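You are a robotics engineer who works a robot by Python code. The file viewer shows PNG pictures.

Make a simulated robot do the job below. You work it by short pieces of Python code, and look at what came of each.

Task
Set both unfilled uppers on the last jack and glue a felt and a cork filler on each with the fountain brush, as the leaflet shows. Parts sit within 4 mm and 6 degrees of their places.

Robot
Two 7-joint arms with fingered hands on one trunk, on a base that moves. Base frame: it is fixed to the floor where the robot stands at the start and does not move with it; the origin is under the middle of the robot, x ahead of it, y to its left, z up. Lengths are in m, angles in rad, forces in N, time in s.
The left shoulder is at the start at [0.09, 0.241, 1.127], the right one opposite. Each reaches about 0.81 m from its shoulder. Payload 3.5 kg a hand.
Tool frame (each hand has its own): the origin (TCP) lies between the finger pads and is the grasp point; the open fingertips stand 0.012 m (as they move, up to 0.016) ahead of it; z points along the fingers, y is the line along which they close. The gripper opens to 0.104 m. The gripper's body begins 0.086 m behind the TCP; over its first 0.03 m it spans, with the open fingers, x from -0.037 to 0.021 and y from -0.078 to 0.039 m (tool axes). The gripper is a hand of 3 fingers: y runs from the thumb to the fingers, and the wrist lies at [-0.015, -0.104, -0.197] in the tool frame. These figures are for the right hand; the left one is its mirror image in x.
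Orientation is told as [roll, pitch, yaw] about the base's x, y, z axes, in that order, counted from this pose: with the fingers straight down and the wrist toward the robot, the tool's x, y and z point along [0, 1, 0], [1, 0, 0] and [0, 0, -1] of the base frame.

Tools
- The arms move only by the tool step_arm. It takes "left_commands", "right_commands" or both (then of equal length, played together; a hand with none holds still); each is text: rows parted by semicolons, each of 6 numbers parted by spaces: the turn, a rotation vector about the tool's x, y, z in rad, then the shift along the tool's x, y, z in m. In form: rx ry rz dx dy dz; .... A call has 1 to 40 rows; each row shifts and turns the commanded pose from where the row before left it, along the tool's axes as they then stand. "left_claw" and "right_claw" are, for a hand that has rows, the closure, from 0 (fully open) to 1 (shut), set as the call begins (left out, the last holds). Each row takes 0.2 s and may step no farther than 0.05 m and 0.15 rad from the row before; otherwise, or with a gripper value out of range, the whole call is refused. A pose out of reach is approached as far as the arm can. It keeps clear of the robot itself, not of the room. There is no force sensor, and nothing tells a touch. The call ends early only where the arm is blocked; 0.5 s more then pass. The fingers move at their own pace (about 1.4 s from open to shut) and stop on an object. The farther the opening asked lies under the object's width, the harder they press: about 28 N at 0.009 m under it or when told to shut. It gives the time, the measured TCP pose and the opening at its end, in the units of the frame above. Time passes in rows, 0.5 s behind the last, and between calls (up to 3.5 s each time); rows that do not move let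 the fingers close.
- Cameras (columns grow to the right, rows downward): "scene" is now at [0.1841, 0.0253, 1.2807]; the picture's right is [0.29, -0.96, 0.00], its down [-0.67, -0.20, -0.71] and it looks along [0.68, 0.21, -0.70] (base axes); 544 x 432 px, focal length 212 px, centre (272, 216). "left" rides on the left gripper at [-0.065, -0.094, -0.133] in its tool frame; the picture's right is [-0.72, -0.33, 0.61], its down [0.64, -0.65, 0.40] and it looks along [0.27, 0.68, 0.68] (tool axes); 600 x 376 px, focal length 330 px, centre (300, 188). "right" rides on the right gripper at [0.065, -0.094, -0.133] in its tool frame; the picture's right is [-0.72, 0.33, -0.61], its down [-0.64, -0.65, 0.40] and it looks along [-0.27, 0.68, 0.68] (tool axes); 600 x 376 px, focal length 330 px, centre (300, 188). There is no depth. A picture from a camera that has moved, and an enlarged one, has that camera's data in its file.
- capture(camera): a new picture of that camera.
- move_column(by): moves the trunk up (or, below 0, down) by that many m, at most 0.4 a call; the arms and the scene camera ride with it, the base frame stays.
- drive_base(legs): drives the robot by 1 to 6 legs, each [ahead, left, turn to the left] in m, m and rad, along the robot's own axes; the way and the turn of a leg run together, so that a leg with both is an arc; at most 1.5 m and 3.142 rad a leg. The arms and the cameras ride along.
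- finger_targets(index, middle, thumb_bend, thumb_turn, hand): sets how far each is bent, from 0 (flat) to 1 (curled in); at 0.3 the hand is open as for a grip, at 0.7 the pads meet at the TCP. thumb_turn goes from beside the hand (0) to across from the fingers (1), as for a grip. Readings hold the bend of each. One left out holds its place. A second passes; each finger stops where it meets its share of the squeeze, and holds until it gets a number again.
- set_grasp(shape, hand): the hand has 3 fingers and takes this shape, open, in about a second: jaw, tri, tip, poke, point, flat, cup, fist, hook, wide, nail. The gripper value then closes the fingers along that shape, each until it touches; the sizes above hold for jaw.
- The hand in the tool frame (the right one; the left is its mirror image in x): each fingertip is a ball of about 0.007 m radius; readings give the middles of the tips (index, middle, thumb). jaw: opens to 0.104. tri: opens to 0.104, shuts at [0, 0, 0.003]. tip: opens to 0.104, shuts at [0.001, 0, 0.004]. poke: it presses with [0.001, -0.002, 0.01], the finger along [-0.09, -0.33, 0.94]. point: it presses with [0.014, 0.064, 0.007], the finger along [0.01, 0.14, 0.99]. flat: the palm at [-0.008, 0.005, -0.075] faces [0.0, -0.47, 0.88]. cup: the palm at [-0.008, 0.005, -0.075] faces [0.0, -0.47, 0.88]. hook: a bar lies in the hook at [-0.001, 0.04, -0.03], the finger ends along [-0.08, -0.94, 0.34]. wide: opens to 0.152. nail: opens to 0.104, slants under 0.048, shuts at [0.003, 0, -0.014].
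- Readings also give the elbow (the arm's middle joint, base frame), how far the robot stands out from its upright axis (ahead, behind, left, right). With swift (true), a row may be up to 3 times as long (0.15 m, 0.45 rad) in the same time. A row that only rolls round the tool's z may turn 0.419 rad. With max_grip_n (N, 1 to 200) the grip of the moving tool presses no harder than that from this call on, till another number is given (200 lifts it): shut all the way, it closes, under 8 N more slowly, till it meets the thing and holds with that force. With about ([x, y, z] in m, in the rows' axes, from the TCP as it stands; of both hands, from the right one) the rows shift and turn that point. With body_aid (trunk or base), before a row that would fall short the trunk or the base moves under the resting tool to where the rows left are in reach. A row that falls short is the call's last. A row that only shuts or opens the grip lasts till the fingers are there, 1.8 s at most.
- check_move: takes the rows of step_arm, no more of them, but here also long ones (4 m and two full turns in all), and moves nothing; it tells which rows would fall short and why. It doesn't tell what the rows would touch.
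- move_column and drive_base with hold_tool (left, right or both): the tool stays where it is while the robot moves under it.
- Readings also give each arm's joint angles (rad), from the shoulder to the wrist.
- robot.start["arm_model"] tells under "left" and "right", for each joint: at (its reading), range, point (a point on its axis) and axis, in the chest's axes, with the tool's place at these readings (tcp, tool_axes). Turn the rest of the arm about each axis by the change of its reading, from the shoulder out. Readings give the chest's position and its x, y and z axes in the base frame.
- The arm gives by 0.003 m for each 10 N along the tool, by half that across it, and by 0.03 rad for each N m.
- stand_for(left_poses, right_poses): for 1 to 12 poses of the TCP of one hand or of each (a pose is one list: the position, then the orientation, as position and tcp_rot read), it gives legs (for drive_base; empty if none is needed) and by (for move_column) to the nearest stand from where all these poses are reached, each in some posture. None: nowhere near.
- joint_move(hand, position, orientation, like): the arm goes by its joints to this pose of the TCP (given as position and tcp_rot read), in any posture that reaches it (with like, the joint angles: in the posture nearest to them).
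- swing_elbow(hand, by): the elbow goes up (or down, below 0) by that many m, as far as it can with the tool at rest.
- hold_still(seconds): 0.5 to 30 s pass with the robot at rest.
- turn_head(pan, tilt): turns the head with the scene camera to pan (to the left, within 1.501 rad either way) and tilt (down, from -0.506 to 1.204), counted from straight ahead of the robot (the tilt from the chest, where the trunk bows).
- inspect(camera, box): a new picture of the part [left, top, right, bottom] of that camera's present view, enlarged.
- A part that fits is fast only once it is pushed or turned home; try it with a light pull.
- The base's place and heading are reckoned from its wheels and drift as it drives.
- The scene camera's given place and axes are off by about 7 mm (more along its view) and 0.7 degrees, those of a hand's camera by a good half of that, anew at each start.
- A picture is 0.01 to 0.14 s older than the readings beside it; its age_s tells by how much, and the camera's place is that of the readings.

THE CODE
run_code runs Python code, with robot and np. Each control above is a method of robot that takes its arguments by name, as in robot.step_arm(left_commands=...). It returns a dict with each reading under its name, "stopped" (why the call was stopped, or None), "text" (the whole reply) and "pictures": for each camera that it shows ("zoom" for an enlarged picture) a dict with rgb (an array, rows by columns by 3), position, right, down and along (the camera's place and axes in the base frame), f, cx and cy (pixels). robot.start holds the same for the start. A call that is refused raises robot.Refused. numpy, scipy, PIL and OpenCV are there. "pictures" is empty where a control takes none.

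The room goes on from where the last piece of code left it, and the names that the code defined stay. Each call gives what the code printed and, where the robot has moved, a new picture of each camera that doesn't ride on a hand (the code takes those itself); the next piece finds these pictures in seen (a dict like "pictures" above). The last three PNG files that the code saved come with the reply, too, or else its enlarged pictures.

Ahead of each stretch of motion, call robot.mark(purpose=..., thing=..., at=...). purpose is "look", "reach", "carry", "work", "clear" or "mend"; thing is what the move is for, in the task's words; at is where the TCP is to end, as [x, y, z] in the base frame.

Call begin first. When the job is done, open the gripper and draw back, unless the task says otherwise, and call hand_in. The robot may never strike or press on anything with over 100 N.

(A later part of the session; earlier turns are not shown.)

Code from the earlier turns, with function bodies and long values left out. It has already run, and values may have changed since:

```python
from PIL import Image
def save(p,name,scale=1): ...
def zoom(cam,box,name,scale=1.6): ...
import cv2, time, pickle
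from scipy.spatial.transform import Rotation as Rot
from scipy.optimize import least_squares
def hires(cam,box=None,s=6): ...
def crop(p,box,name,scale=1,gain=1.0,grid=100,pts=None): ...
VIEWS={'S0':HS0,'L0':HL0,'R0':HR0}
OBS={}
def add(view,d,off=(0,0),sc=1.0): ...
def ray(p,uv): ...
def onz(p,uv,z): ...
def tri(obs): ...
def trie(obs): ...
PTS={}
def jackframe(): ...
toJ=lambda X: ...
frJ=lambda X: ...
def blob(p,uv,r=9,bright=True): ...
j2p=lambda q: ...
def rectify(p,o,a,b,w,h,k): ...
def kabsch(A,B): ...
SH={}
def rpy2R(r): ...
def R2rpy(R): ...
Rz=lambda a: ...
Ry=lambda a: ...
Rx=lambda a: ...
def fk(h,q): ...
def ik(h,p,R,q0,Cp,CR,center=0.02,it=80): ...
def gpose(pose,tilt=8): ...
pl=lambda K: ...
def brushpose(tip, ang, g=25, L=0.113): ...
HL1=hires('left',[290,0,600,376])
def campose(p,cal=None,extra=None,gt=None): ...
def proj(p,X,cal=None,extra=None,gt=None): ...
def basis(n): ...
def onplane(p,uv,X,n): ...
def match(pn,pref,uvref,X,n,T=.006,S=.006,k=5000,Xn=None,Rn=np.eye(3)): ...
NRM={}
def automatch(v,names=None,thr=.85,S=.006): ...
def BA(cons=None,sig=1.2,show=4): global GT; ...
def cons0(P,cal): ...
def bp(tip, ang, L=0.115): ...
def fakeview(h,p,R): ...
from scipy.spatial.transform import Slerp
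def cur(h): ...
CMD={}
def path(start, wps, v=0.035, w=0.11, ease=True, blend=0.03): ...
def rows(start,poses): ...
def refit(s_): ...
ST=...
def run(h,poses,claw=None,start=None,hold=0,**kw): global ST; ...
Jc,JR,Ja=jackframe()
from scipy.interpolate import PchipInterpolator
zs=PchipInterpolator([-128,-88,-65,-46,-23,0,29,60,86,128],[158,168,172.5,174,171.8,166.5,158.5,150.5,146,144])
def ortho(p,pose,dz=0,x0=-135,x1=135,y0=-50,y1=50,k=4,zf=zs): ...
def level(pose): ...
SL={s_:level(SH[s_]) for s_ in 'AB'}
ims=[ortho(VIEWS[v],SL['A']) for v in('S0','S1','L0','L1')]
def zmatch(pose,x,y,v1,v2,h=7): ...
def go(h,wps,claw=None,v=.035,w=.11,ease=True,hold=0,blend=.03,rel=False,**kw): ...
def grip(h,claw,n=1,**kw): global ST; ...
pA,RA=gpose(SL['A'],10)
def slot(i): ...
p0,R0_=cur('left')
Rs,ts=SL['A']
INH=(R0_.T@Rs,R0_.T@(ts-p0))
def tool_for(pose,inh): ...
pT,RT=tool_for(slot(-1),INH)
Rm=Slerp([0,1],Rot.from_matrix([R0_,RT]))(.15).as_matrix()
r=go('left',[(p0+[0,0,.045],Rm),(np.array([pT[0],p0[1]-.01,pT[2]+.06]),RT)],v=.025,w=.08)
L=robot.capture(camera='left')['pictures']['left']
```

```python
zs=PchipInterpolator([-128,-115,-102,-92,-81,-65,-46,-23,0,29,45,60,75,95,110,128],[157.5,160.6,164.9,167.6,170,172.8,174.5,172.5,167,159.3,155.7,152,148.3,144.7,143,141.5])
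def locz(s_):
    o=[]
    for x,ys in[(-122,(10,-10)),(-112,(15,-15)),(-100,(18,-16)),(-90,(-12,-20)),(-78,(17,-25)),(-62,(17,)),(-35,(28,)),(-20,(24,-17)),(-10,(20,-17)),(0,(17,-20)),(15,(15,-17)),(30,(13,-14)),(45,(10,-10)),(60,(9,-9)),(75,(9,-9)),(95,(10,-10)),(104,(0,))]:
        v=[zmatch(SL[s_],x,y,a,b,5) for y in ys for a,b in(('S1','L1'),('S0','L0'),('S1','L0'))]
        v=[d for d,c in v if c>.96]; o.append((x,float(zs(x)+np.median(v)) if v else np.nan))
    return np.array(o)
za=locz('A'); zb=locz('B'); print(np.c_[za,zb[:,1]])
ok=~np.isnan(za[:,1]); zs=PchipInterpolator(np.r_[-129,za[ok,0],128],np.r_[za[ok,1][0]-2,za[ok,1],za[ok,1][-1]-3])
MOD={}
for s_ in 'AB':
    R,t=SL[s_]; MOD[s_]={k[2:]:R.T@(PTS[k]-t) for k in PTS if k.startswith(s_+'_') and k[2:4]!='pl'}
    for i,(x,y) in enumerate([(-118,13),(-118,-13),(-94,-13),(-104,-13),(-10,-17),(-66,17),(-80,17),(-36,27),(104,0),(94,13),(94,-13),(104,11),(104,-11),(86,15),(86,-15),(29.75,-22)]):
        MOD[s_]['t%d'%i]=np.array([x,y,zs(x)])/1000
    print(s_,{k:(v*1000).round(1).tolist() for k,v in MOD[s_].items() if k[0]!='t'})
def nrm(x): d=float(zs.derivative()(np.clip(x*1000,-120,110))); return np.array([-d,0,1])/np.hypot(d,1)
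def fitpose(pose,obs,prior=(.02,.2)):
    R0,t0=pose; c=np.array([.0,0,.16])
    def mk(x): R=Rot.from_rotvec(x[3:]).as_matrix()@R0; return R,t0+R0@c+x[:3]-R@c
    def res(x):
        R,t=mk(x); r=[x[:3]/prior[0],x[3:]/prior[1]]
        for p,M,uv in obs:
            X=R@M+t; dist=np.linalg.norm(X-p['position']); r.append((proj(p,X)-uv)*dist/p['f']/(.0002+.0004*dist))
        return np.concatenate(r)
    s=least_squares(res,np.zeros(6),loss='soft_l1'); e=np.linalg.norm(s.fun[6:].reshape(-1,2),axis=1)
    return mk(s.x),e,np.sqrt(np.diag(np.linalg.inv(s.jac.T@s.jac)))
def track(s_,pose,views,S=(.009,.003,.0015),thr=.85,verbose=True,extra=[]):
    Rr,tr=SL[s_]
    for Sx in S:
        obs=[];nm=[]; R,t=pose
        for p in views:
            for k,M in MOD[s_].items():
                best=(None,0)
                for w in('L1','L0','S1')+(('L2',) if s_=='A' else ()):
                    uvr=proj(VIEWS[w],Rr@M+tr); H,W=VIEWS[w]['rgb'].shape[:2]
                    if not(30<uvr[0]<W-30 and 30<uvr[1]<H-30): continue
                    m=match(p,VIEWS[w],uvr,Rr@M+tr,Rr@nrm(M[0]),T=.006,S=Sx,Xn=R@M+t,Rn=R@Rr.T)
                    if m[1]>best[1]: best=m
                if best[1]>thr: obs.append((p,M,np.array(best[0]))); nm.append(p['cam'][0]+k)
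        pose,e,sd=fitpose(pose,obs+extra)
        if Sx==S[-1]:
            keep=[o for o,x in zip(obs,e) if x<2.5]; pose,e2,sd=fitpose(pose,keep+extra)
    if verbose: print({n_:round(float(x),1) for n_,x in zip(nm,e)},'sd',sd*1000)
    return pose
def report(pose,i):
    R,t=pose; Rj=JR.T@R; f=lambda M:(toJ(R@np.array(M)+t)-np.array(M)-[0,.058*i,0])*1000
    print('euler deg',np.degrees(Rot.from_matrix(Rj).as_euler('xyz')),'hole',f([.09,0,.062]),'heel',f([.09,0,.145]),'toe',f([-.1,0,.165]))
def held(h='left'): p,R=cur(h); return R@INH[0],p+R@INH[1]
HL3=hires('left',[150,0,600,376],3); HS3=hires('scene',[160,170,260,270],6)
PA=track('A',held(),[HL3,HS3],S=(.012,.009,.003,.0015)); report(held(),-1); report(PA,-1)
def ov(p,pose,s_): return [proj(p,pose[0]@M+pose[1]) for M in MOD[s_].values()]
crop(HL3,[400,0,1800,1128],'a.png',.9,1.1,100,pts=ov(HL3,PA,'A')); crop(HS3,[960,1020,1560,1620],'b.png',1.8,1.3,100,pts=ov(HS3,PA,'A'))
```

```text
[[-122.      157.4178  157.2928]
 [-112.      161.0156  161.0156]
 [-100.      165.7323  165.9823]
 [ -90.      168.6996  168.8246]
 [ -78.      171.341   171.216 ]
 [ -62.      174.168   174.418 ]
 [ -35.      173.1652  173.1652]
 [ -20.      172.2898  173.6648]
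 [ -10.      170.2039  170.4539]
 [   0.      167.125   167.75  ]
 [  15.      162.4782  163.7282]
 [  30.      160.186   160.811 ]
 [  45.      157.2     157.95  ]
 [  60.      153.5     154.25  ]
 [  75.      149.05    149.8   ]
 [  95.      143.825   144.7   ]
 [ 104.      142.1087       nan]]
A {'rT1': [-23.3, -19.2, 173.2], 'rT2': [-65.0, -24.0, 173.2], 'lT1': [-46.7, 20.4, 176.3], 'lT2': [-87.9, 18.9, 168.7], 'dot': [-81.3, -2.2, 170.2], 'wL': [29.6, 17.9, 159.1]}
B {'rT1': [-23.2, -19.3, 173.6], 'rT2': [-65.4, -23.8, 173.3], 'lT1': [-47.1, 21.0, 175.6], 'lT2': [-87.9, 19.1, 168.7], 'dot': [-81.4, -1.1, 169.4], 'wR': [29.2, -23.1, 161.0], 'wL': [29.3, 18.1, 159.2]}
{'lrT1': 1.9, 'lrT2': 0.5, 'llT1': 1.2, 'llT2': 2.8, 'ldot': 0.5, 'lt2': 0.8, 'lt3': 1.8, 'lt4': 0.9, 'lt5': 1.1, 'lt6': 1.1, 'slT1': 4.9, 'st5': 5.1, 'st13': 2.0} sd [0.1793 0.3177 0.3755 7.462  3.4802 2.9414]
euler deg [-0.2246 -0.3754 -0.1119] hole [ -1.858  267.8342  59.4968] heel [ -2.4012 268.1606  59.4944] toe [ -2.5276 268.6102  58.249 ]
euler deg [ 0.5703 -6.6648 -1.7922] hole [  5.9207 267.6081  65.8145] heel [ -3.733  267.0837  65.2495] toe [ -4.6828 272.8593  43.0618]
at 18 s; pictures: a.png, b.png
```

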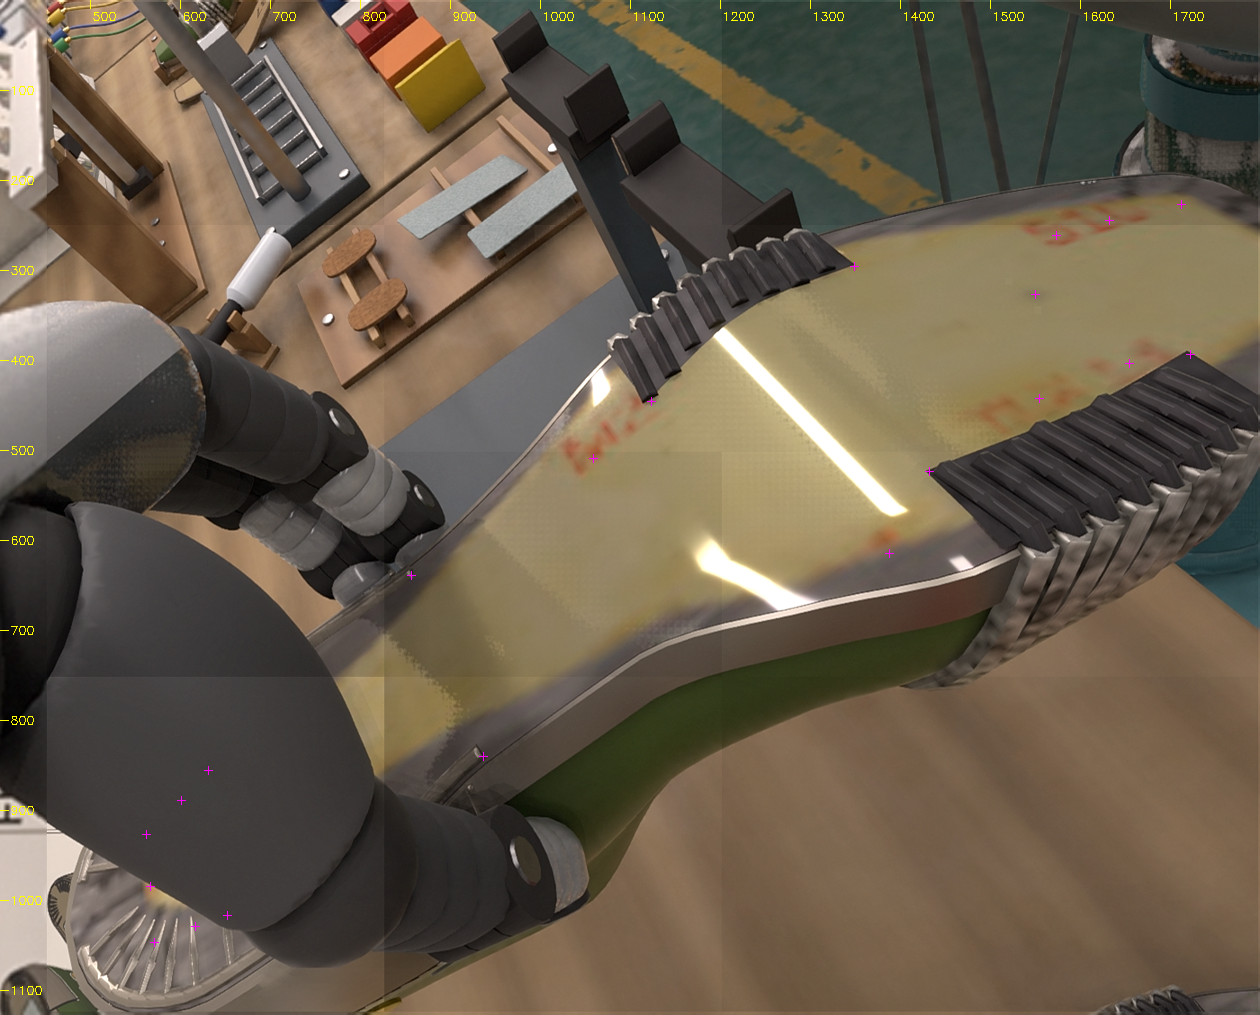

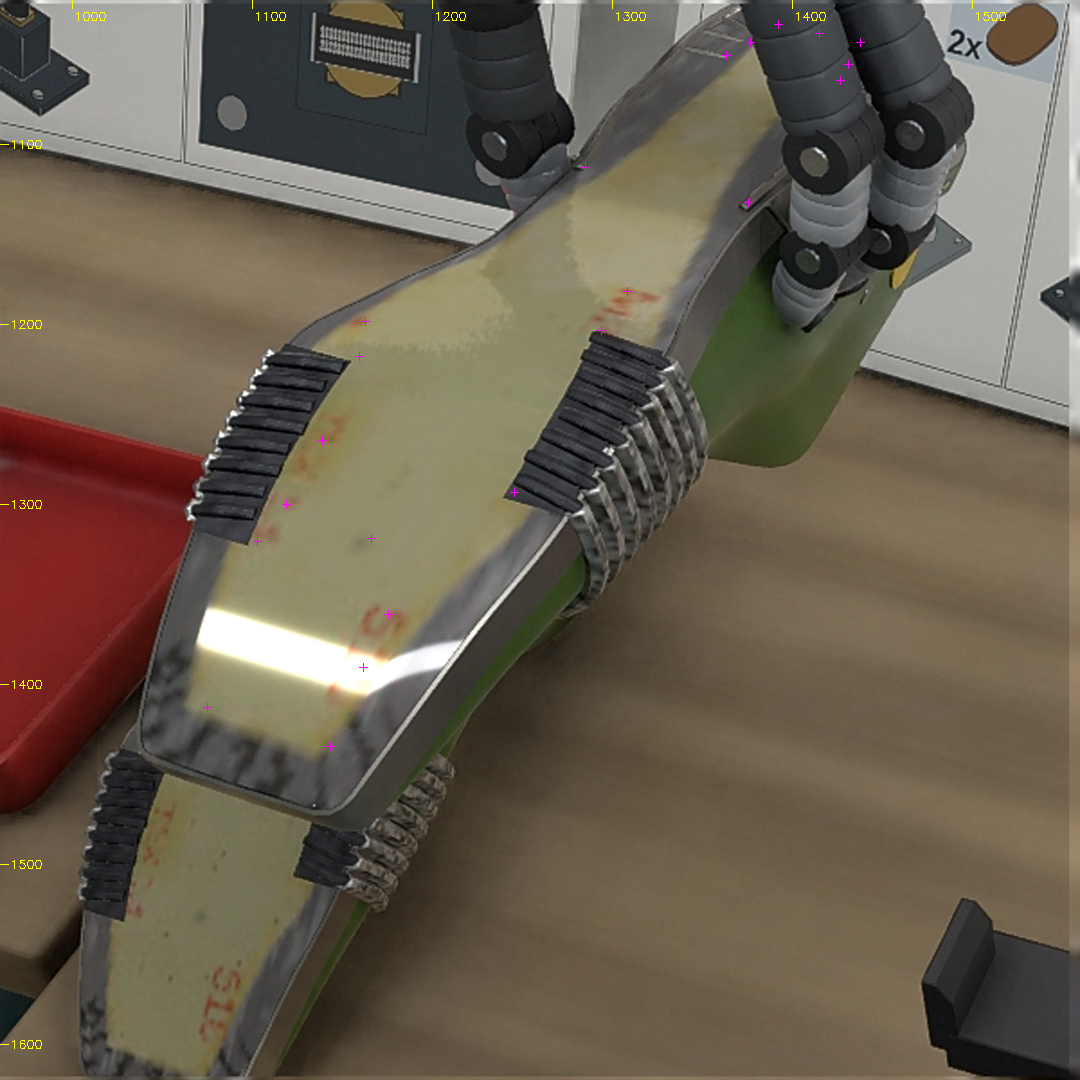

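```python
STATIC=[k for k in NRM if k in PTS and len(OBS[k])>1 and k[:2] not in('A_','B_') and k not in('leaf','g6')]
def register(p,names=None,thr=.87,S=.005,manual={},verbose=True):
    p['extra']=np.zeros(6); o0=campose(p)[0]; ob={}
    for k in (names or STATIC):
        X=PTS[k]; dn=X-o0; dn/=np.linalg.norm(dn)
        if dn@p['along']<.3: continue
        def sc(w): d=X-campose(VIEWS[w])[0]; return d@dn/np.linalg.norm(d)
        w=max(OBS[k],key=sc); T=.012 if k[0] in'kgq' else (.025 if k in('c1','c2') else .007)
        uv,s_=match(p,VIEWS[w],OBS[k][w],X,NRM[k],T=T,S=S,k=3000)
        if uv is not None and s_>thr: ob[k]=uv
    ob.update(manual)
    if not ob: print('no landmarks'); return ob
    X=np.array([PTS[k] for k in ob]); U=np.array(list(ob.values())); d=np.linalg.norm(X-o0,axis=1)[:,None]
    f=lambda e:np.r_[((proj(p,X,extra=e)-U)*d/p['f']/(.0002+.0005*d)).ravel(),e[:3]/.0008,e[3:]/.002]
    s=least_squares(f,np.zeros(6),loss='soft_l1',x_scale=.001); p['extra']=s.x
    e=np.linalg.norm(s.fun[:-6].reshape(-1,2),axis=1); e0=np.linalg.norm(f(np.zeros(6))[:-6].reshape(-1,2),axis=1)
    if verbose: print(p['cam'],len(ob),'med',np.median(e0).round(2),'->',np.median(e).round(2),'extra',s.x*1000,[k for k in ob if k[0]!='k'])
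    return ob
HS3=hires('scene',[160,120,350,340],6)
o1=register(HS3); o2_=register(HL3)
PA=track('A',PA,[HL3],S=(.003,.0015)); report(PA,-1)
PA=track('A',PA,[HS3],S=(.004,.003,.0015),thr=.8); report(PA,-1)
PA=track('A',PA,[HL3,HS3],S=(.004,.003,.0015),thr=.8); report(PA,-1)
crop(HL3,[400,0,1800,1128],'a.png',.9,1.1,100,pts=ov(HL3,PA,'A')+[proj(HL3,PTS[k]) for k in PTS if k[0] in 'rtcfb']); crop(HS3,[960,1020,1560,1620],'b.png',1.8,1.3,100,pts=ov(HS3,PA,'A')+ov(HS3,SL['B'],'B'))
```

```text
scene 65 med 0.26 -> 0.18 extra [-0.2837  0.3587  0.3067  0.5103  0.2205 -0.0095] ['bFL', 'bFR', 'bBR', 'tF', 'f1BL', 'f1BR', 'f1FR', 'f1FL', 'f2BL', 'f2BR', 'f2FR', 'f2FL', 'bBL', 'qBL', 'qBR', 'qFL', 'qFR', 'gTL', 'g1', 'g2', 'g3', 'g4', 'g5', 'g7', 'g8', 'c2', 'c1', 'postL']
left 5 med 4.17 -> 0.79 extra [ 0.3418  0.1078 -0.8493 -0.0287  2.2986  0.6625] ['tB', 'f1BR', 'f2BR', 'f2FR']
{'lrT1': 0.9, 'lrT2': 0.5, 'llT1': 0.5, 'llT2': 3.0, 'ldot': 0.5, 'lt2': 0.7, 'lt3': 0.7, 'lt4': 0.6, 'lt5': 0.8, 'lt6': 1.6} sd [0.2381 0.4247 0.6571 7.3458 4.537  3.1255]
euler deg [ 0.7508 -6.7586 -1.9807] hole [  5.597  268.6049  66.7087] heel [ -4.202  267.8556  66.1248] toe [ -5.1301 274.1964  43.6236]
{'srT1': 0.8, 'srT2': 0.4, 'slT1': 1.8, 'slT2': 0.2, 'sdot': 0.6, 'st0': 0.6, 'st1': 0.5, 'st2': 0.8, 'st4': 0.5, 'st5': 1.3, 'st6': 0.8, 'st7': 1.4, 'st13': 0.1} sd [0.9625 0.8104 1.0233 8.5648 4.492  3.4773]
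euler deg [ 0.6489 -7.0438 -2.2755] hole [  6.2935 268.9967  64.9595] heel [ -3.9132 268.4615  64.3278] toe [ -4.79   275.8195  40.8764]
{'lrT1': 2.8, 'lrT2': 1.5, 'llT1': 1.6, 'llT2': 3.7, 'ldot': 2.1, 'lt2': 1.2, 'lt3': 0.0, 'lt4': 1.6, 'lt5': 1.8, 'lt6': 0.3, 'srT1': 2.3, 'srT2': 2.5, 'slT1': 2.8, 'slT2': 1.8, 'sdot': 2.7, 'st0': 1.9, 'st1': 2.8, 'st2': 1.7, 'st4': 2.2, 'st5': 2.3, 'st6': 2.3, 'st7': 1.6, 'st13': 0.3} sd [0.1042 0.1889 0.2136 6.4359 2.5687 2.2027]
euler deg [ 0.6295 -6.6783 -1.85  ] hole [  4.9495 268.4334  65.6882] heel [ -4.7268 267.8336  65.12  ] toe [ -5.6709 273.7813  42.887 ]
at 18 s; pictures: a.png, b.png
```

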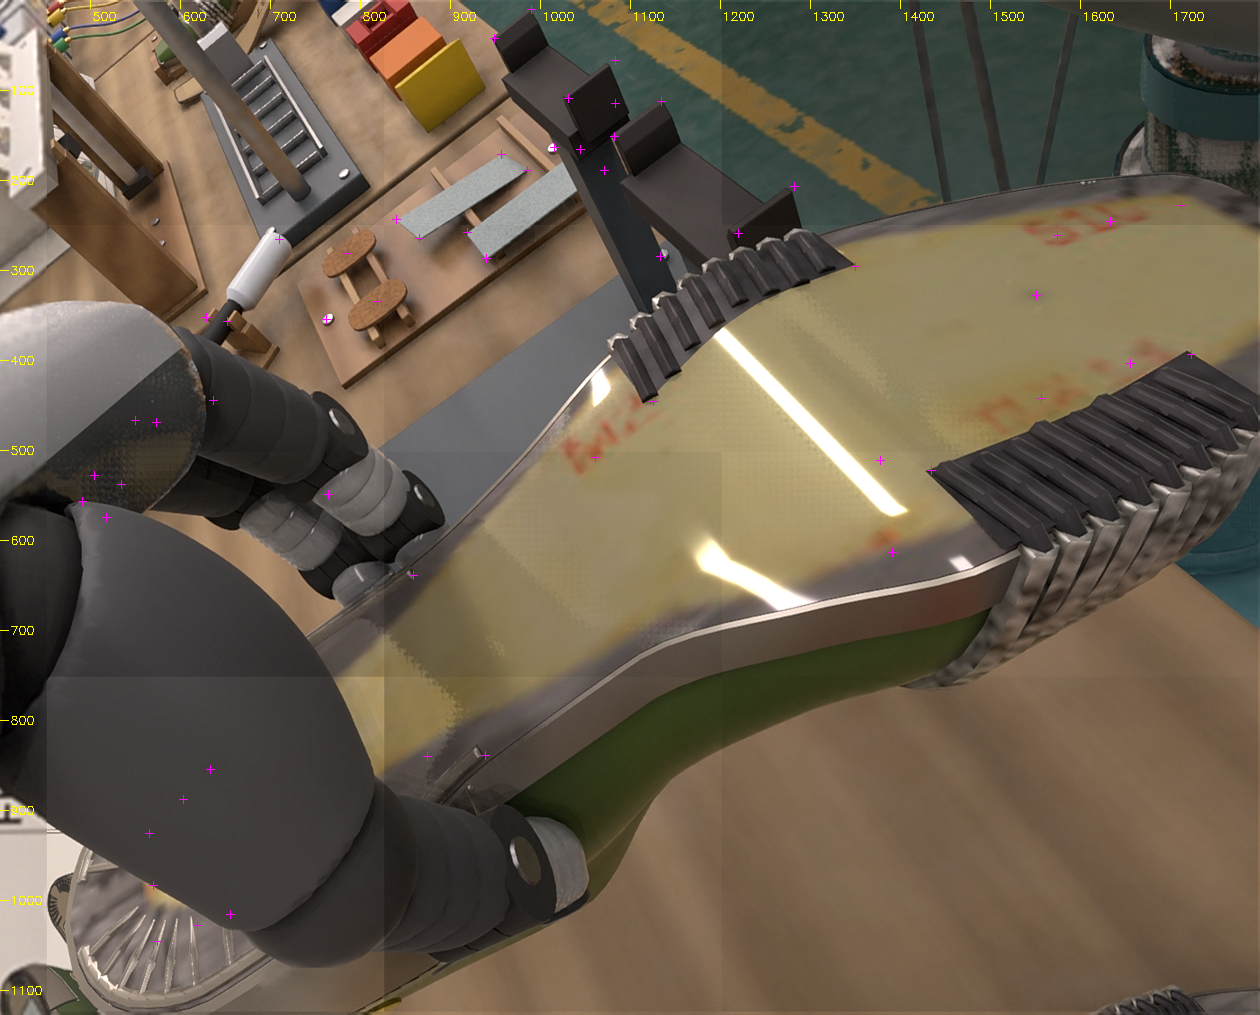

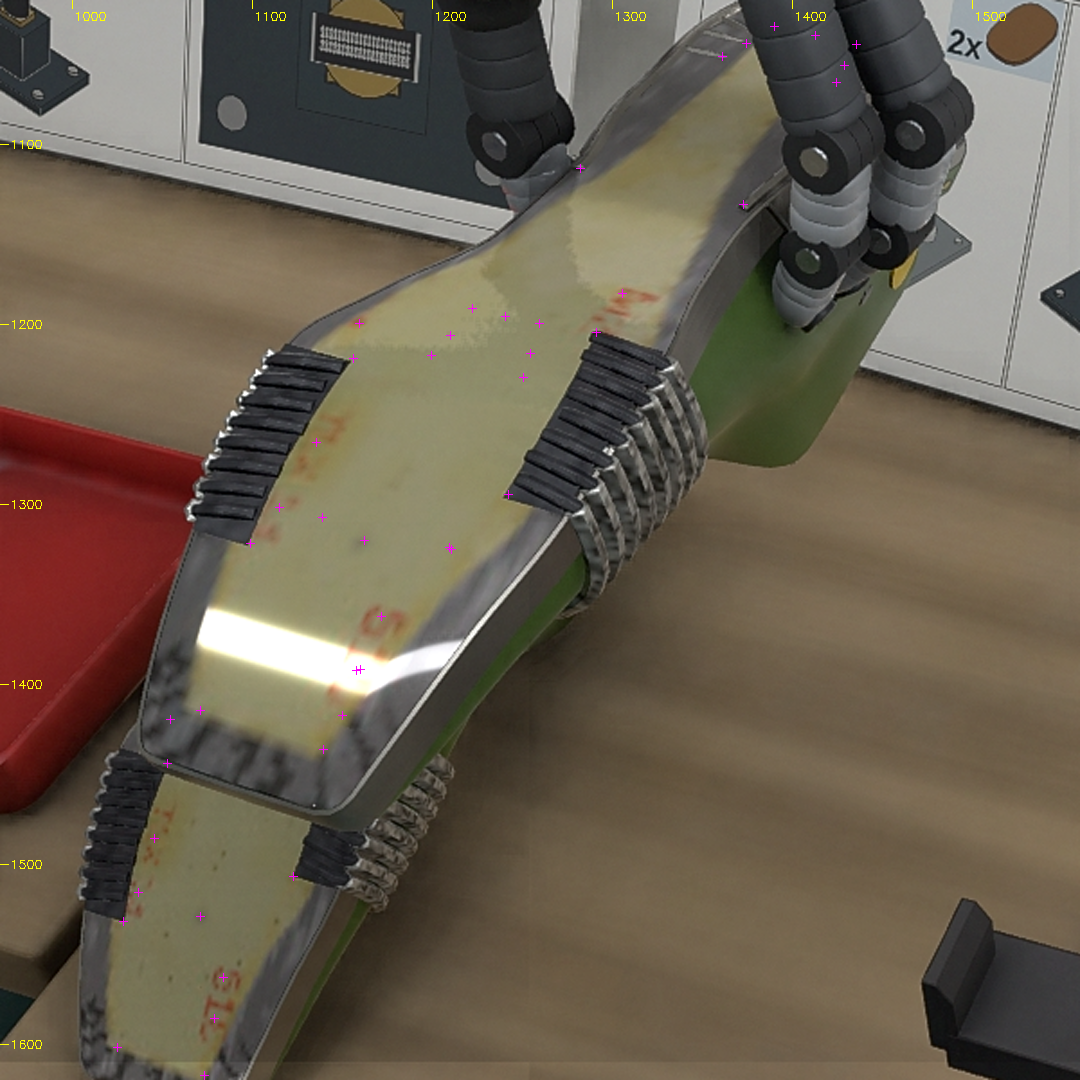

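```python
def set_inh(pose,h='left'):
    global INH
    p,R=cur(h); INH=(R.T@pose[0],R.T@(pose[1]-p))
set_inh(PA); pT,RT=tool_for(slot(-1),INH); print(pT,R2rpy(RT))
p0,Rc=cur('left')
wps=[(np.array([pT[0],p0[1]-.05,pT[2]+.065]),Slerp([0,1],Rot.from_matrix([Rc,RT]))(.7).as_matrix()),(pT+[0,0.01,.06],RT),(pT+[0,0,.041],RT)]
ps=path(cur('left'),wps,v=.03,w=.06,blend=.015); print(len(ps))
c=robot.check_move(left_commands=rows(cur('left'),ps+[(pT,RT)])); print(c['text'])
if c['text'].startswith('every row'):
    robot.mark(purpose='carry',thing='first unfilled upper',at=pT.tolist())
    r=run('left',ps,start=cur('left'))
    HS4=hires('scene',[215,130,350,340],6); HL4=hires('left',[150,0,600,376],3); HR4=hires('right',[0,0,330,190],4)
    for p in(HS4,HL4,HR4): register(p)
    report(held(),-1)
    PA=track('A',held(),[HL4],S=(.008,.003,.0015)); report(PA,-1)
    PA=track('A',PA,[HS4],S=(.004,.003,.0015),thr=.8); report(PA,-1)
    PA=track('A',PA,[HL4,HS4,HR4],S=(.004,.003,.0015),thr=.8); report(PA,-1)
    crop(HL4,[400,0,1800,1128],'a.png',.8,1.1,100,pts=ov(HL4,PA,'A')); crop(HS4,[1500,900,2200,1900],'b.png',1.1,1.3,100,pts=ov(HS4,PA,'A'))
    crop(HR4,[0,0,1400,760],'c.png',1,1.3,100,pts=ov(HR4,PA,'A')+[proj(HR4,PA[0]@np.array([.09,0,.062])+PA[1])])
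```

```text
[0.7323 0.1897 1.0053] [-0.2868 -0.0035 -1.5614]
11
every row is in reach
left fingertips at the last pose, as now bent (base frame): [[0.723, 0.159, 1.005], [0.739, 0.157, 1.0], [0.73, 0.223, 1.003]]
t 21.0 stopped None pos [0.7309 0.1894 1.0472] err mm [-1.4457 -0.3299  0.8787] rot err deg [-0.0357  0.5821 -0.2093] open 0.0435
 tips [[-0.0048, 0.0298, 0.0033], [0.011, 0.0307, 0.004], [-0.0009, -0.0341, 0.0025]] q [1.532, 0.195, -1.251, 1.08, 1.922, -1.415, -0.62] chest [0.2782, 0.209, 1.2264]
scene 45 med 0.14 -> 0.22 extra [-0.2179  0.1456  0.3134  0.2517  0.2016  0.1475] ['bFL', 'bFR', 'tF', 'f1BL', 'f1BR', 'f1FR', 'f1FL', 'f2BL', 'f2BR', 'f2FR', 'f2FL', 'bBL', 'qBL', 'qFL', 'gTL', 'g4', 'g5', 'g7', 'c2', 'c1', 'postL']
no landmarks
right 29 med 2.37 -> 0.38 extra [-0.242  -0.2227  0.1547  1.3444  0.9124 -0.2466] ['bFR', 'bBR', 'tB', 'tF', 'f1BL', 'f1BR', 'f1FR', 'f1FL', 'f2BL', 'f2BR', 'f2FR', 'qFR', 'g3', 'c2', 'c1', 'postR']
euler deg [-0.0487  0.5811 -0.2096] hole [-2.2318 -0.6385 41.2843] heel [-1.3897 -0.5711 41.28  ] toe [-1.1757  0.1401 43.2061]
{'lrT1': 1.0, 'lrT2': 1.3, 'llT1': 0.2, 'llT2': 1.3, 'lt1': 0.2, 'lt4': 0.7, 'lt5': 0.9, 'lt6': 2.6} sd [0.2569 0.4077 0.5683 7.056  3.8359 2.9421]
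euler deg [-0.1221 -2.8562  1.6613] hole [ 2.4328  2.3194 41.5946] heel [-1.7063  2.3763 41.4913] toe [-2.388  -3.1116 31.9989]
{'srT1': 0.6, 'srT2': 1.3, 'slT1': 1.9, 'swL': 2.1, 'st0': 1.7, 'st1': 3.5, 'st2': 1.6, 'st3': 1.0, 'st4': 0.7, 'st7': 2.4, 'st8': 1.1, 'st9': 0.6, 'st10': 0.3, 'st11': 0.4, 'st12': 0.6, 'st13': 2.0} sd [1.5187 0.2805 1.6424 9.3867 4.8441 1.898 ]
euler deg [ 0.045  -4.3417  1.2118] hole [ 6.7378  0.9667 43.0365] heel [ 0.4572  0.7687 42.7983] toe [-0.4686 -3.2857 28.3571]
{'lrT1': 4.7, 'lrT2': 4.0, 'llT1': 1.9, 'llT2': 3.8, 'lt4': 4.1, 'lt5': 4.3, 'lt6': 0.6, 'lt11': 0.7, 'srT1': 1.0, 'srT2': 1.4, 'slT1': 3.0, 'swL': 1.5, 'st0': 4.0, 'st1': 3.5, 'st2': 2.4, 'st3': 0.2, 'st4': 1.6, 'st6': 3.3, 'st7': 3.0, 'st8': 1.4, 'st9': 1.1, 'st10': 1.0, 'st11': 0.8, 'st12': 0.9, 'st13': 1.7, 'rrT1': 5.1, 'rrT2': 5.0, 'rt1': 8.7, 'rt3': 6.8} sd [0.1672 0.1079 0.1884 9.4448 2.1504 1.6565]
euler deg [-0.1257 -3.9543  1.067 ] hole [ 3.8516  0.8059 44.7795] heel [-1.8745  0.8814 44.5817] toe [-2.7691 -2.6302 31.4316]
at 21 s; pictures: scene, a.png, b.png, c.png
```

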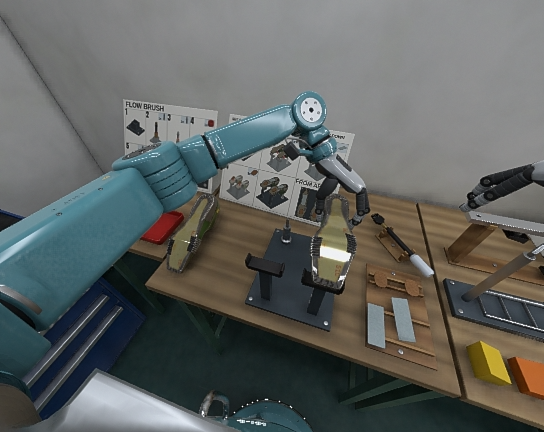

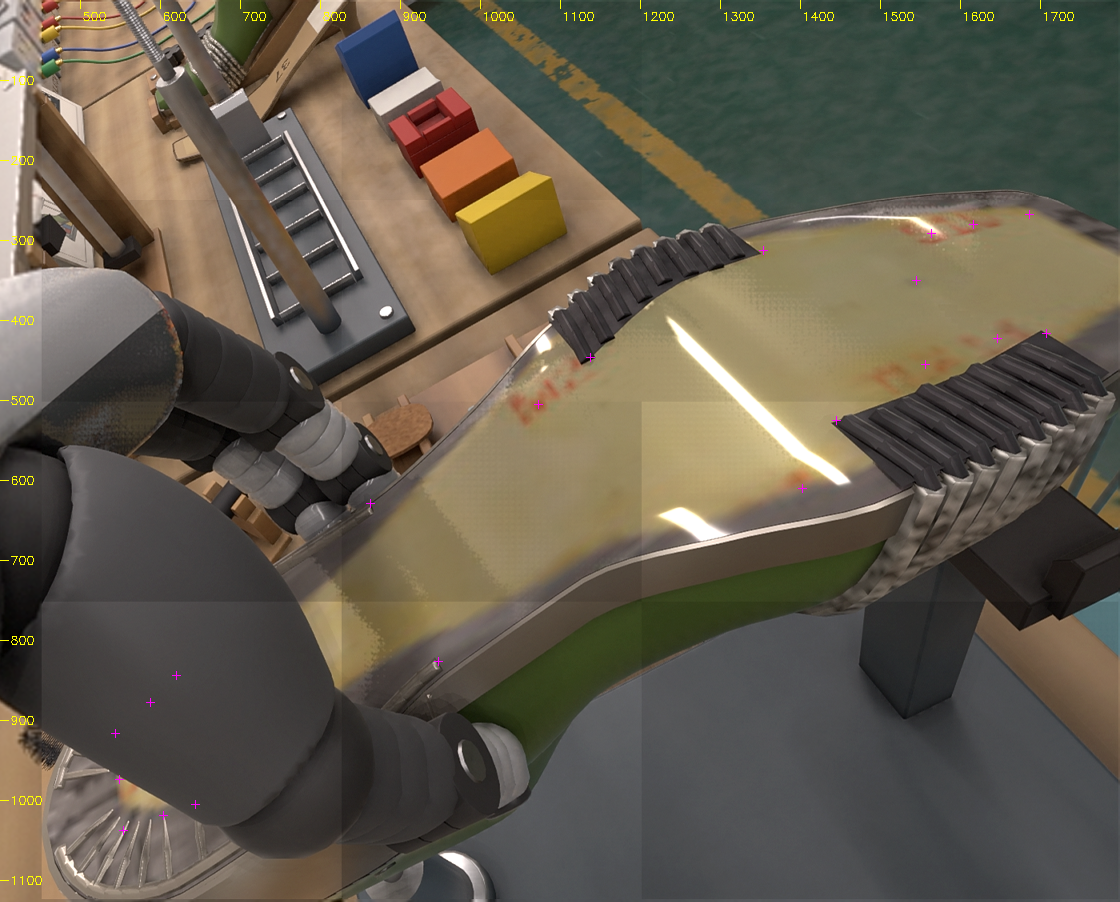

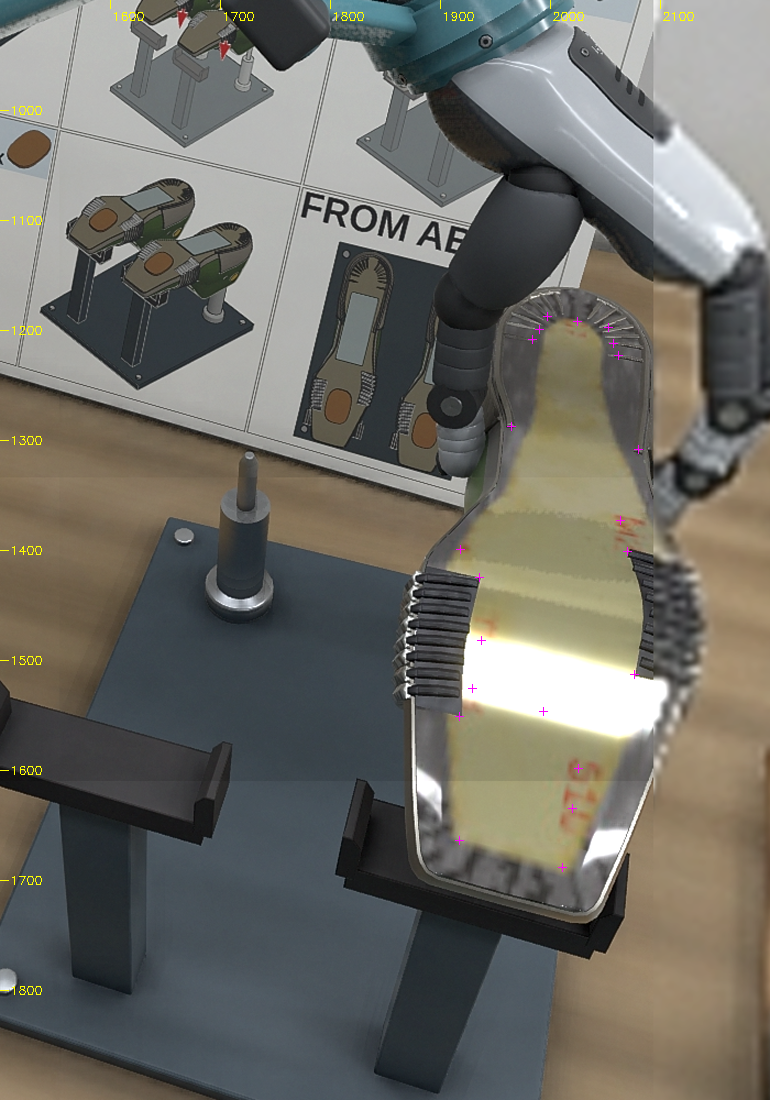

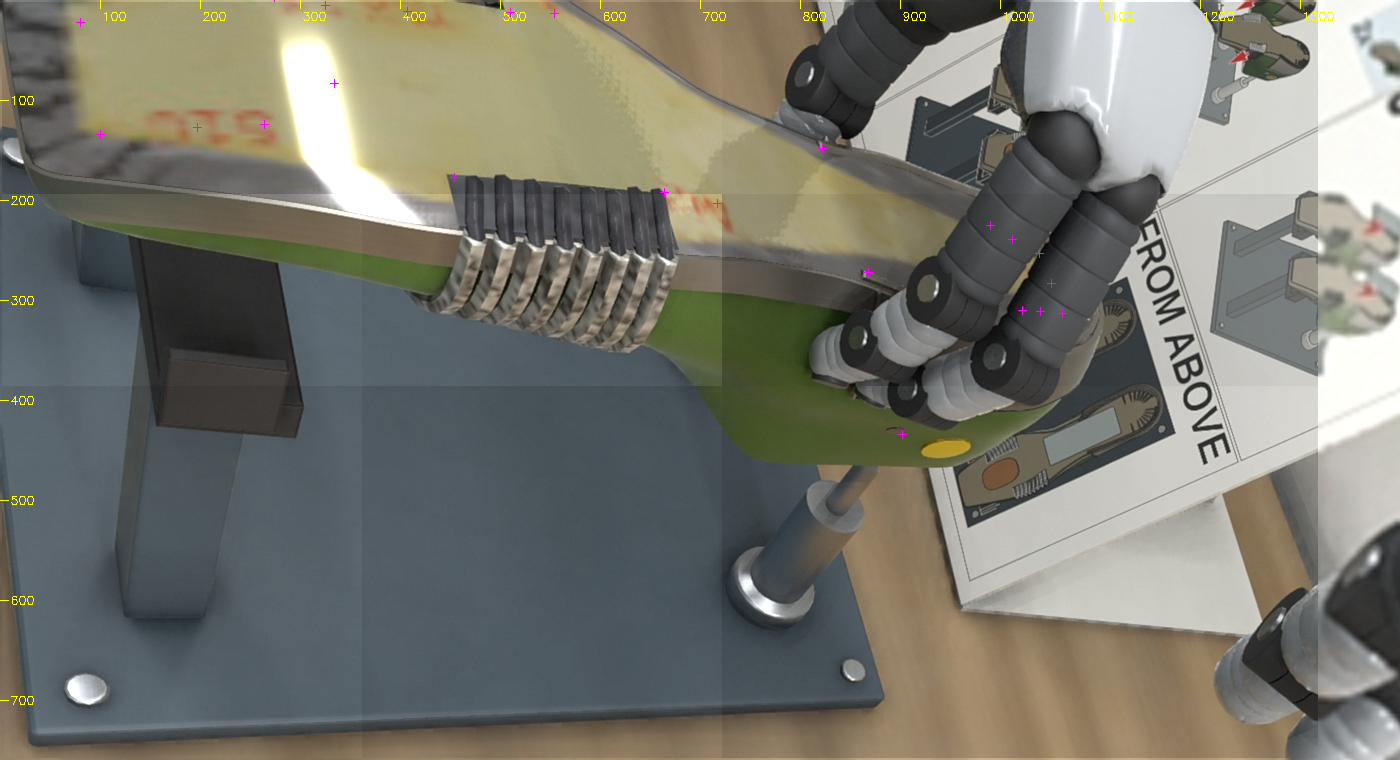

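```python
HS5=hires('scene',[270,150,380,320],6); HL5=hires('left',[150,0,600,376],3); HR5=hires('right',[0,0,330,190],4)
HS5['extra']=HS4['extra']; HR5['extra']=HR4['extra']
print(robot.capture(camera='left')['text'])
for a,b in((HS4,HS5),(HL4,HL5),(HR4,HR5)): print(a['position'],b['position'],a['age_s'],b['age_s'])
P1=track('A',PA,[HL5],S=(.004,.003,.0015)); report(P1,-1)
P2=track('A',PA,[HS5],S=(.004,.003,.0015),thr=.8); report(P2,-1)
P3=track('A',PA,[HS5,HR5],S=(.004,.003,.0015),thr=.8); report(P3,-1)
P4=track('A',PA,[HS4,HR4],S=(.004,.003,.0015),thr=.8); report(P4,-1)
ims=[ortho(p,P3) for p in(HS5,HR5,HL5)]+[ortho(HL1,SL['A'])]
im=np.clip(np.hstack(ims)*1.3,0,255).astype(np.uint8).copy()
for j in range(4):
    for M in MOD['A'].values(): cv2.drawMarker(im,(int(400*j+(50-M[1]*1000)*4),int((135-M[0]*1000)*4)),(255,0,255),cv2.MARKER_CROSS,9,1)
Image.fromarray(im).save('a.png')
```

```text
taken
[0.3827 0.2342 1.3783] [0.3827 0.2342 1.3783] 0.021 0.021
[0.707  0.2844 1.1927] [0.707  0.2844 1.1927] 0.035 0.035
[ 0.5472 -0.0422  1.2923] [ 0.5472 -0.0422  1.2923] 0.028 0.028
{'lrT1': 1.6, 'lrT2': 1.3, 'llT1': 2.5, 'llT2': 3.7, 'lt4': 1.8, 'lt5': 2.4, 'lt6': 3.0, 'lt11': 1.8} sd [ 0.3517  0.3319  0.3558 15.8781  8.3938  6.9523]
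euler deg [ 0.3736 -3.6815  0.7119] hole [ 4.064   1.0129 43.5456] heel [-1.2583  0.4055 43.3725] toe [-2.134  -2.0966 31.1308]
{'srT1': 0.6, 'srT2': 1.7, 'slT1': 1.9, 'swL': 2.1, 'st0': 1.8, 'st1': 3.6, 'st2': 1.5, 'st3': 1.1, 'st4': 0.6, 'st7': 2.6, 'st8': 0.5, 'st9': 0.5, 'st10': 0.1, 'st11': 0.5, 'st12': 0.8, 'st13': 2.0} sd [1.5432 0.2721 1.659  9.2247 4.7692 1.7992]
euler deg [-0.3409 -4.4243  1.2644] hole [ 7.0054  0.4246 42.9045] heel [ 0.5935  0.777  42.6557] toe [-0.3393 -3.3181 27.9388]
{'srT1': 0.8, 'srT2': 1.6, 'slT1': 1.9, 'swL': 1.5, 'st0': 3.6, 'st2': 0.7, 'st3': 3.5, 'st4': 1.1, 'st7': 2.9, 'st8': 1.2, 'st9': 0.1, 'st10': 0.3, 'st12': 0.5, 'rrT1': 0.7, 'rrT2': 0.5, 'rt1': 1.3, 'rt2': 3.4, 'rt3': 1.1} sd [0.1452 0.1213 0.1961 8.6672 1.8475 1.7125]
euler deg [ 0.1393 -4.0061  1.1057] hole [ 2.6242  1.3936 45.9118] heel [-3.1694  1.0801 45.7087] toe [-4.0659 -2.6531 32.386 ]
{'srT1': 0.8, 'srT2': 2.0, 'slT1': 1.9, 'swL': 1.6, 'st0': 3.6, 'st2': 0.7, 'st3': 3.2, 'st4': 1.1, 'st7': 2.7, 'st8': 1.0, 'st9': 0.3, 'st10': 0.5, 'st11': 0.7, 'st12': 0.4, 'rrT1': 0.7, 'rrT2': 0.6, 'rt1': 1.4, 'rt2': 3.5, 'rt3': 1.0} sd [0.1469 0.1164 0.1901 8.6569 1.7671 1.6406]
euler deg [ 0.128  -4.0167  1.0789] hole [ 2.6729  1.3114 45.9059] heel [-3.1366  1.0165 45.7018] toe [-4.0361 -2.6234 32.3435]
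at 21 s; pictures: a.png
```

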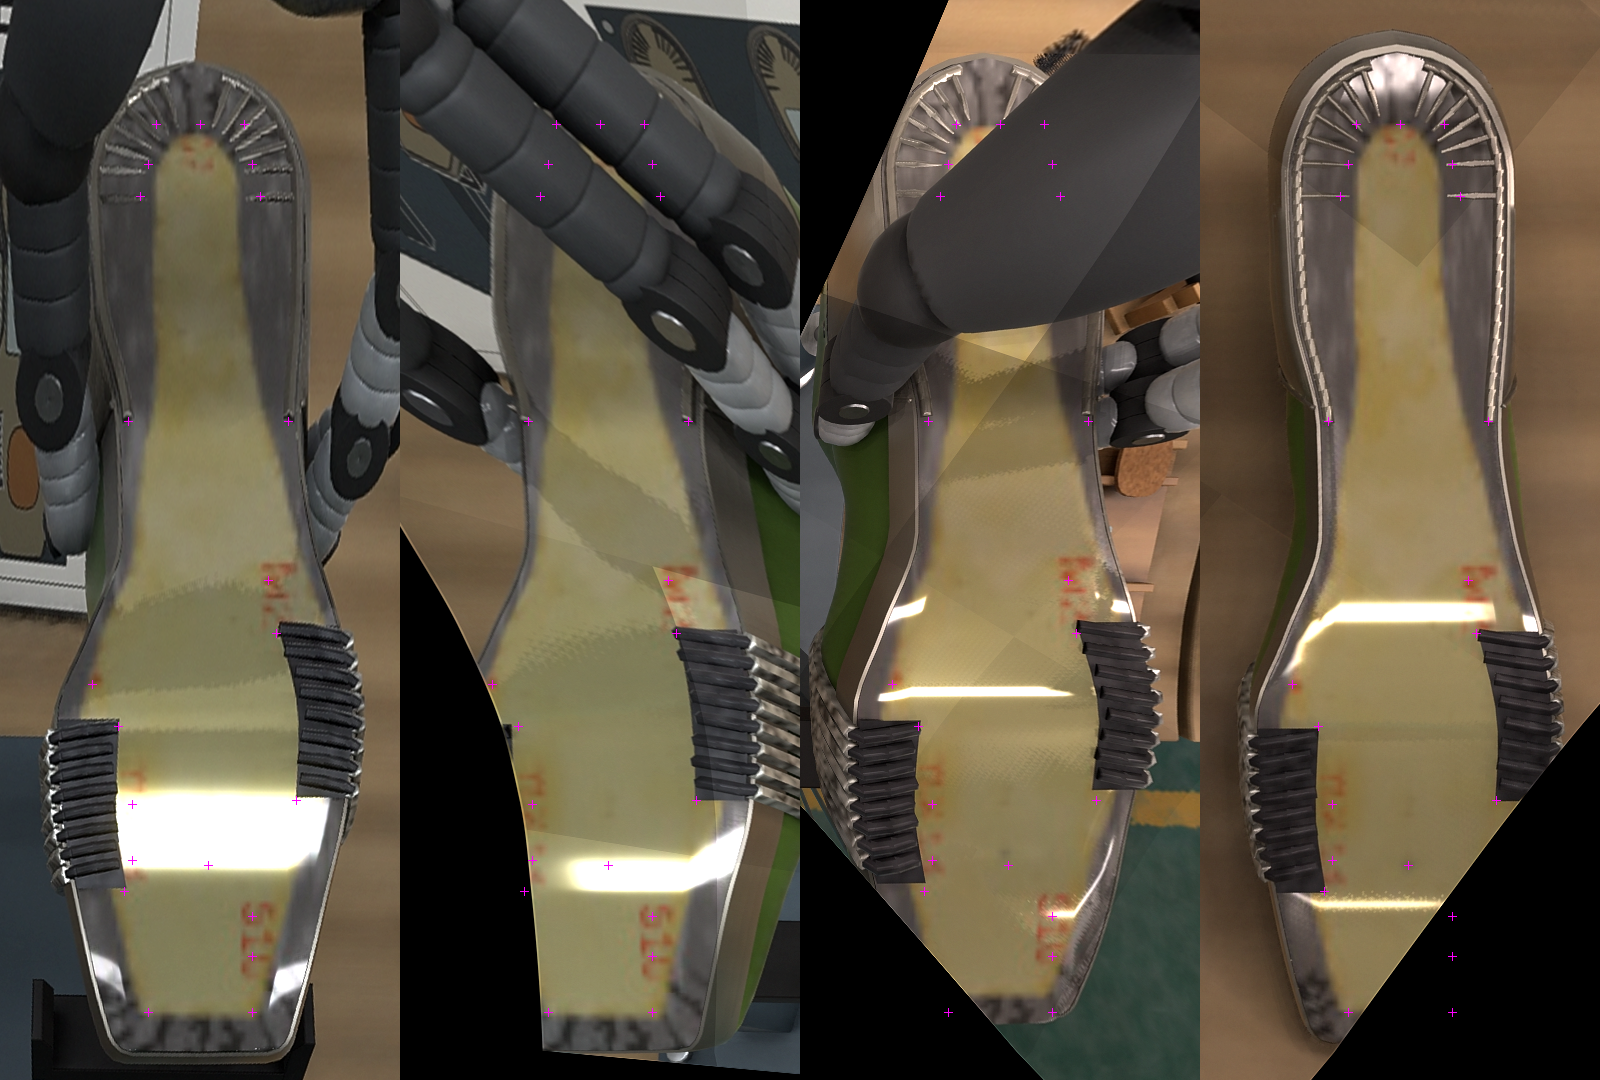

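```python
HOLE=np.array([.09,0,.062])
def moved(dJ,rot,about):
    # tool pose after turning by rot (jack axes, deg) about a world point and shifting by dJ (mm, jack axes)
    p,R=cur('left'); Q=JR@Rot.from_euler('xyz',rot,degrees=True).as_matrix()@JR.T
    return about+Q@(p-about)+JR@np.array(dJ)/1000, Q@R
hp=P3[0]@HOLE+P3[1]
ps=[moved([-2.8,-1.3,-4],[0,0.3,-1.1],hp),moved([-3.2,-1.3,-10],[0,0.6,-1.1],hp),moved([-3.4,-1.3,-16],[0,1.0,-1.1],hp),moved([-3.4,-1.3,-22],[0,1.5,-1.1],hp)]
set_inh(P3)
r=run('left',ps,start=cur('left'))
def look_shoe(s_,i,guess,sbox=[270,150,380,320],left=True):
    S_=hires('scene',[215,130,380,340],6); R_=hires('right',[0,0,330,190],4); register(S_); register(R_)
    P=track(s_,guess,[S_,R_],S=(.008,.004,.003,.0015),thr=.8); report(guess,i); report(P,i)
    crop(S_,[1300,1000,2300,1900],'b.png',1.1,1.3,100,pts=ov(S_,P,s_))
    crop(R_,[0,0,1400,760],'c.png',1,1.3,100,pts=ov(R_,P,s_))
    if left:
        L_=hires('left',[150,0,600,376],3); Pl=track(s_,P,[L_],S=(.006,.003,.0015)); report(Pl,i); crop(L_,[400,0,1800,1128],'a.png',.8,1.1,100,pts=ov(L_,Pl,s_))
    return P
PA=look_shoe('A',-1,held())
```

```text
t 22.1 stopped None pos [0.7294 0.1885 1.0262] err mm [ 0.008  -0.7986 -0.6172] rot err deg [-0.0396 -0.0093  0.1205] open 0.0435
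 tips [[-0.0048, 0.0298, 0.0033], [0.011, 0.0307, 0.004], [-0.0009, -0.0341, 0.0025]] q [1.497, 0.173, -1.255, 1.028, 1.922, -1.426, -0.667] chest [0.2782, 0.2091, 1.2264]
scene 42 med 0.31 -> 0.23 extra [-0.2304  0.2079  0.4417  0.3851  0.0625  0.1005] ['bFL', 'bFR', 'tF', 'f1BL', 'f1BR', 'f1FR', 'f1FL', 'f2BL', 'f2BR', 'f2FR', 'f2FL', 'bBL', 'qBL', 'qFL', 'gTL', 'g1', 'g4', 'g5', 'g7', 'c2', 'c1', 'postL']
right 29 med 2.73 -> 0.51 extra [-0.3586 -0.2792  0.2067  1.5432  0.7298 -0.2063] ['bFR', 'bBR', 'tB', 'tF', 'f1BL', 'f1BR', 'f1FR', 'f1FL', 'f2BL', 'f2BR', 'f2FR', 'qBL', 'qFR', 'g3', 'g5', 'c2', 'c1']
{'srT1': 0.5, 'srT2': 1.2, 'slT1': 1.8, 'slT2': 1.1, 'swL': 1.3, 'st0': 3.3, 'st1': 4.1, 'st2': 0.5, 'st3': 3.1, 'st4': 1.1, 'st5': 2.1, 'st7': 3.1, 'st8': 1.0, 'st9': 0.6, 'st10': 0.9, 'st11': 0.9, 'st12': 1.1, 'st13': 1.4, 'rrT1': 0.6, 'rrT2': 0.8, 'rlT1': 3.9, 'rlT2': 0.1, 'rt0': 1.0, 'rt1': 0.3, 'rt4': 2.8, 'rt5': 3.4, 'rt7': 3.1} sd [0.1103 0.1123 0.1695 6.8859 1.5913 1.4347]
euler deg [ 0.1288 -2.5164  0.1263] hole [-0.7471 -0.6293 23.3023] heel [-4.3908 -0.8239 23.2221] toe [-5.0852 -1.2894 14.8606]
euler deg [ 0.4574 -3.5323  0.0386] hole [ 0.842   0.1105 24.8202] heel [-4.2711 -0.5555 24.6599] toe [-5.1421 -0.8437 12.9153]
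{'lrT1': 0.8, 'lrT2': 0.8, 'llT1': 0.3, 'llT2': 2.0, 'lt1': 1.4, 'lt3': 3.4, 'lt4': 0.5, 'lt5': 0.7, 'lt6': 1.5} sd [0.265  0.4045 0.5634 6.6431 3.8142 2.7961]
euler deg [ 0.206  -2.3839  0.7175] hole [ 0.7205  2.2436 20.9475] heel [-2.7278  1.902  20.8751] toe [-3.3795 -0.5577 12.9547]
at 22 s; pictures: scene, b.png, c.png, a.png
```

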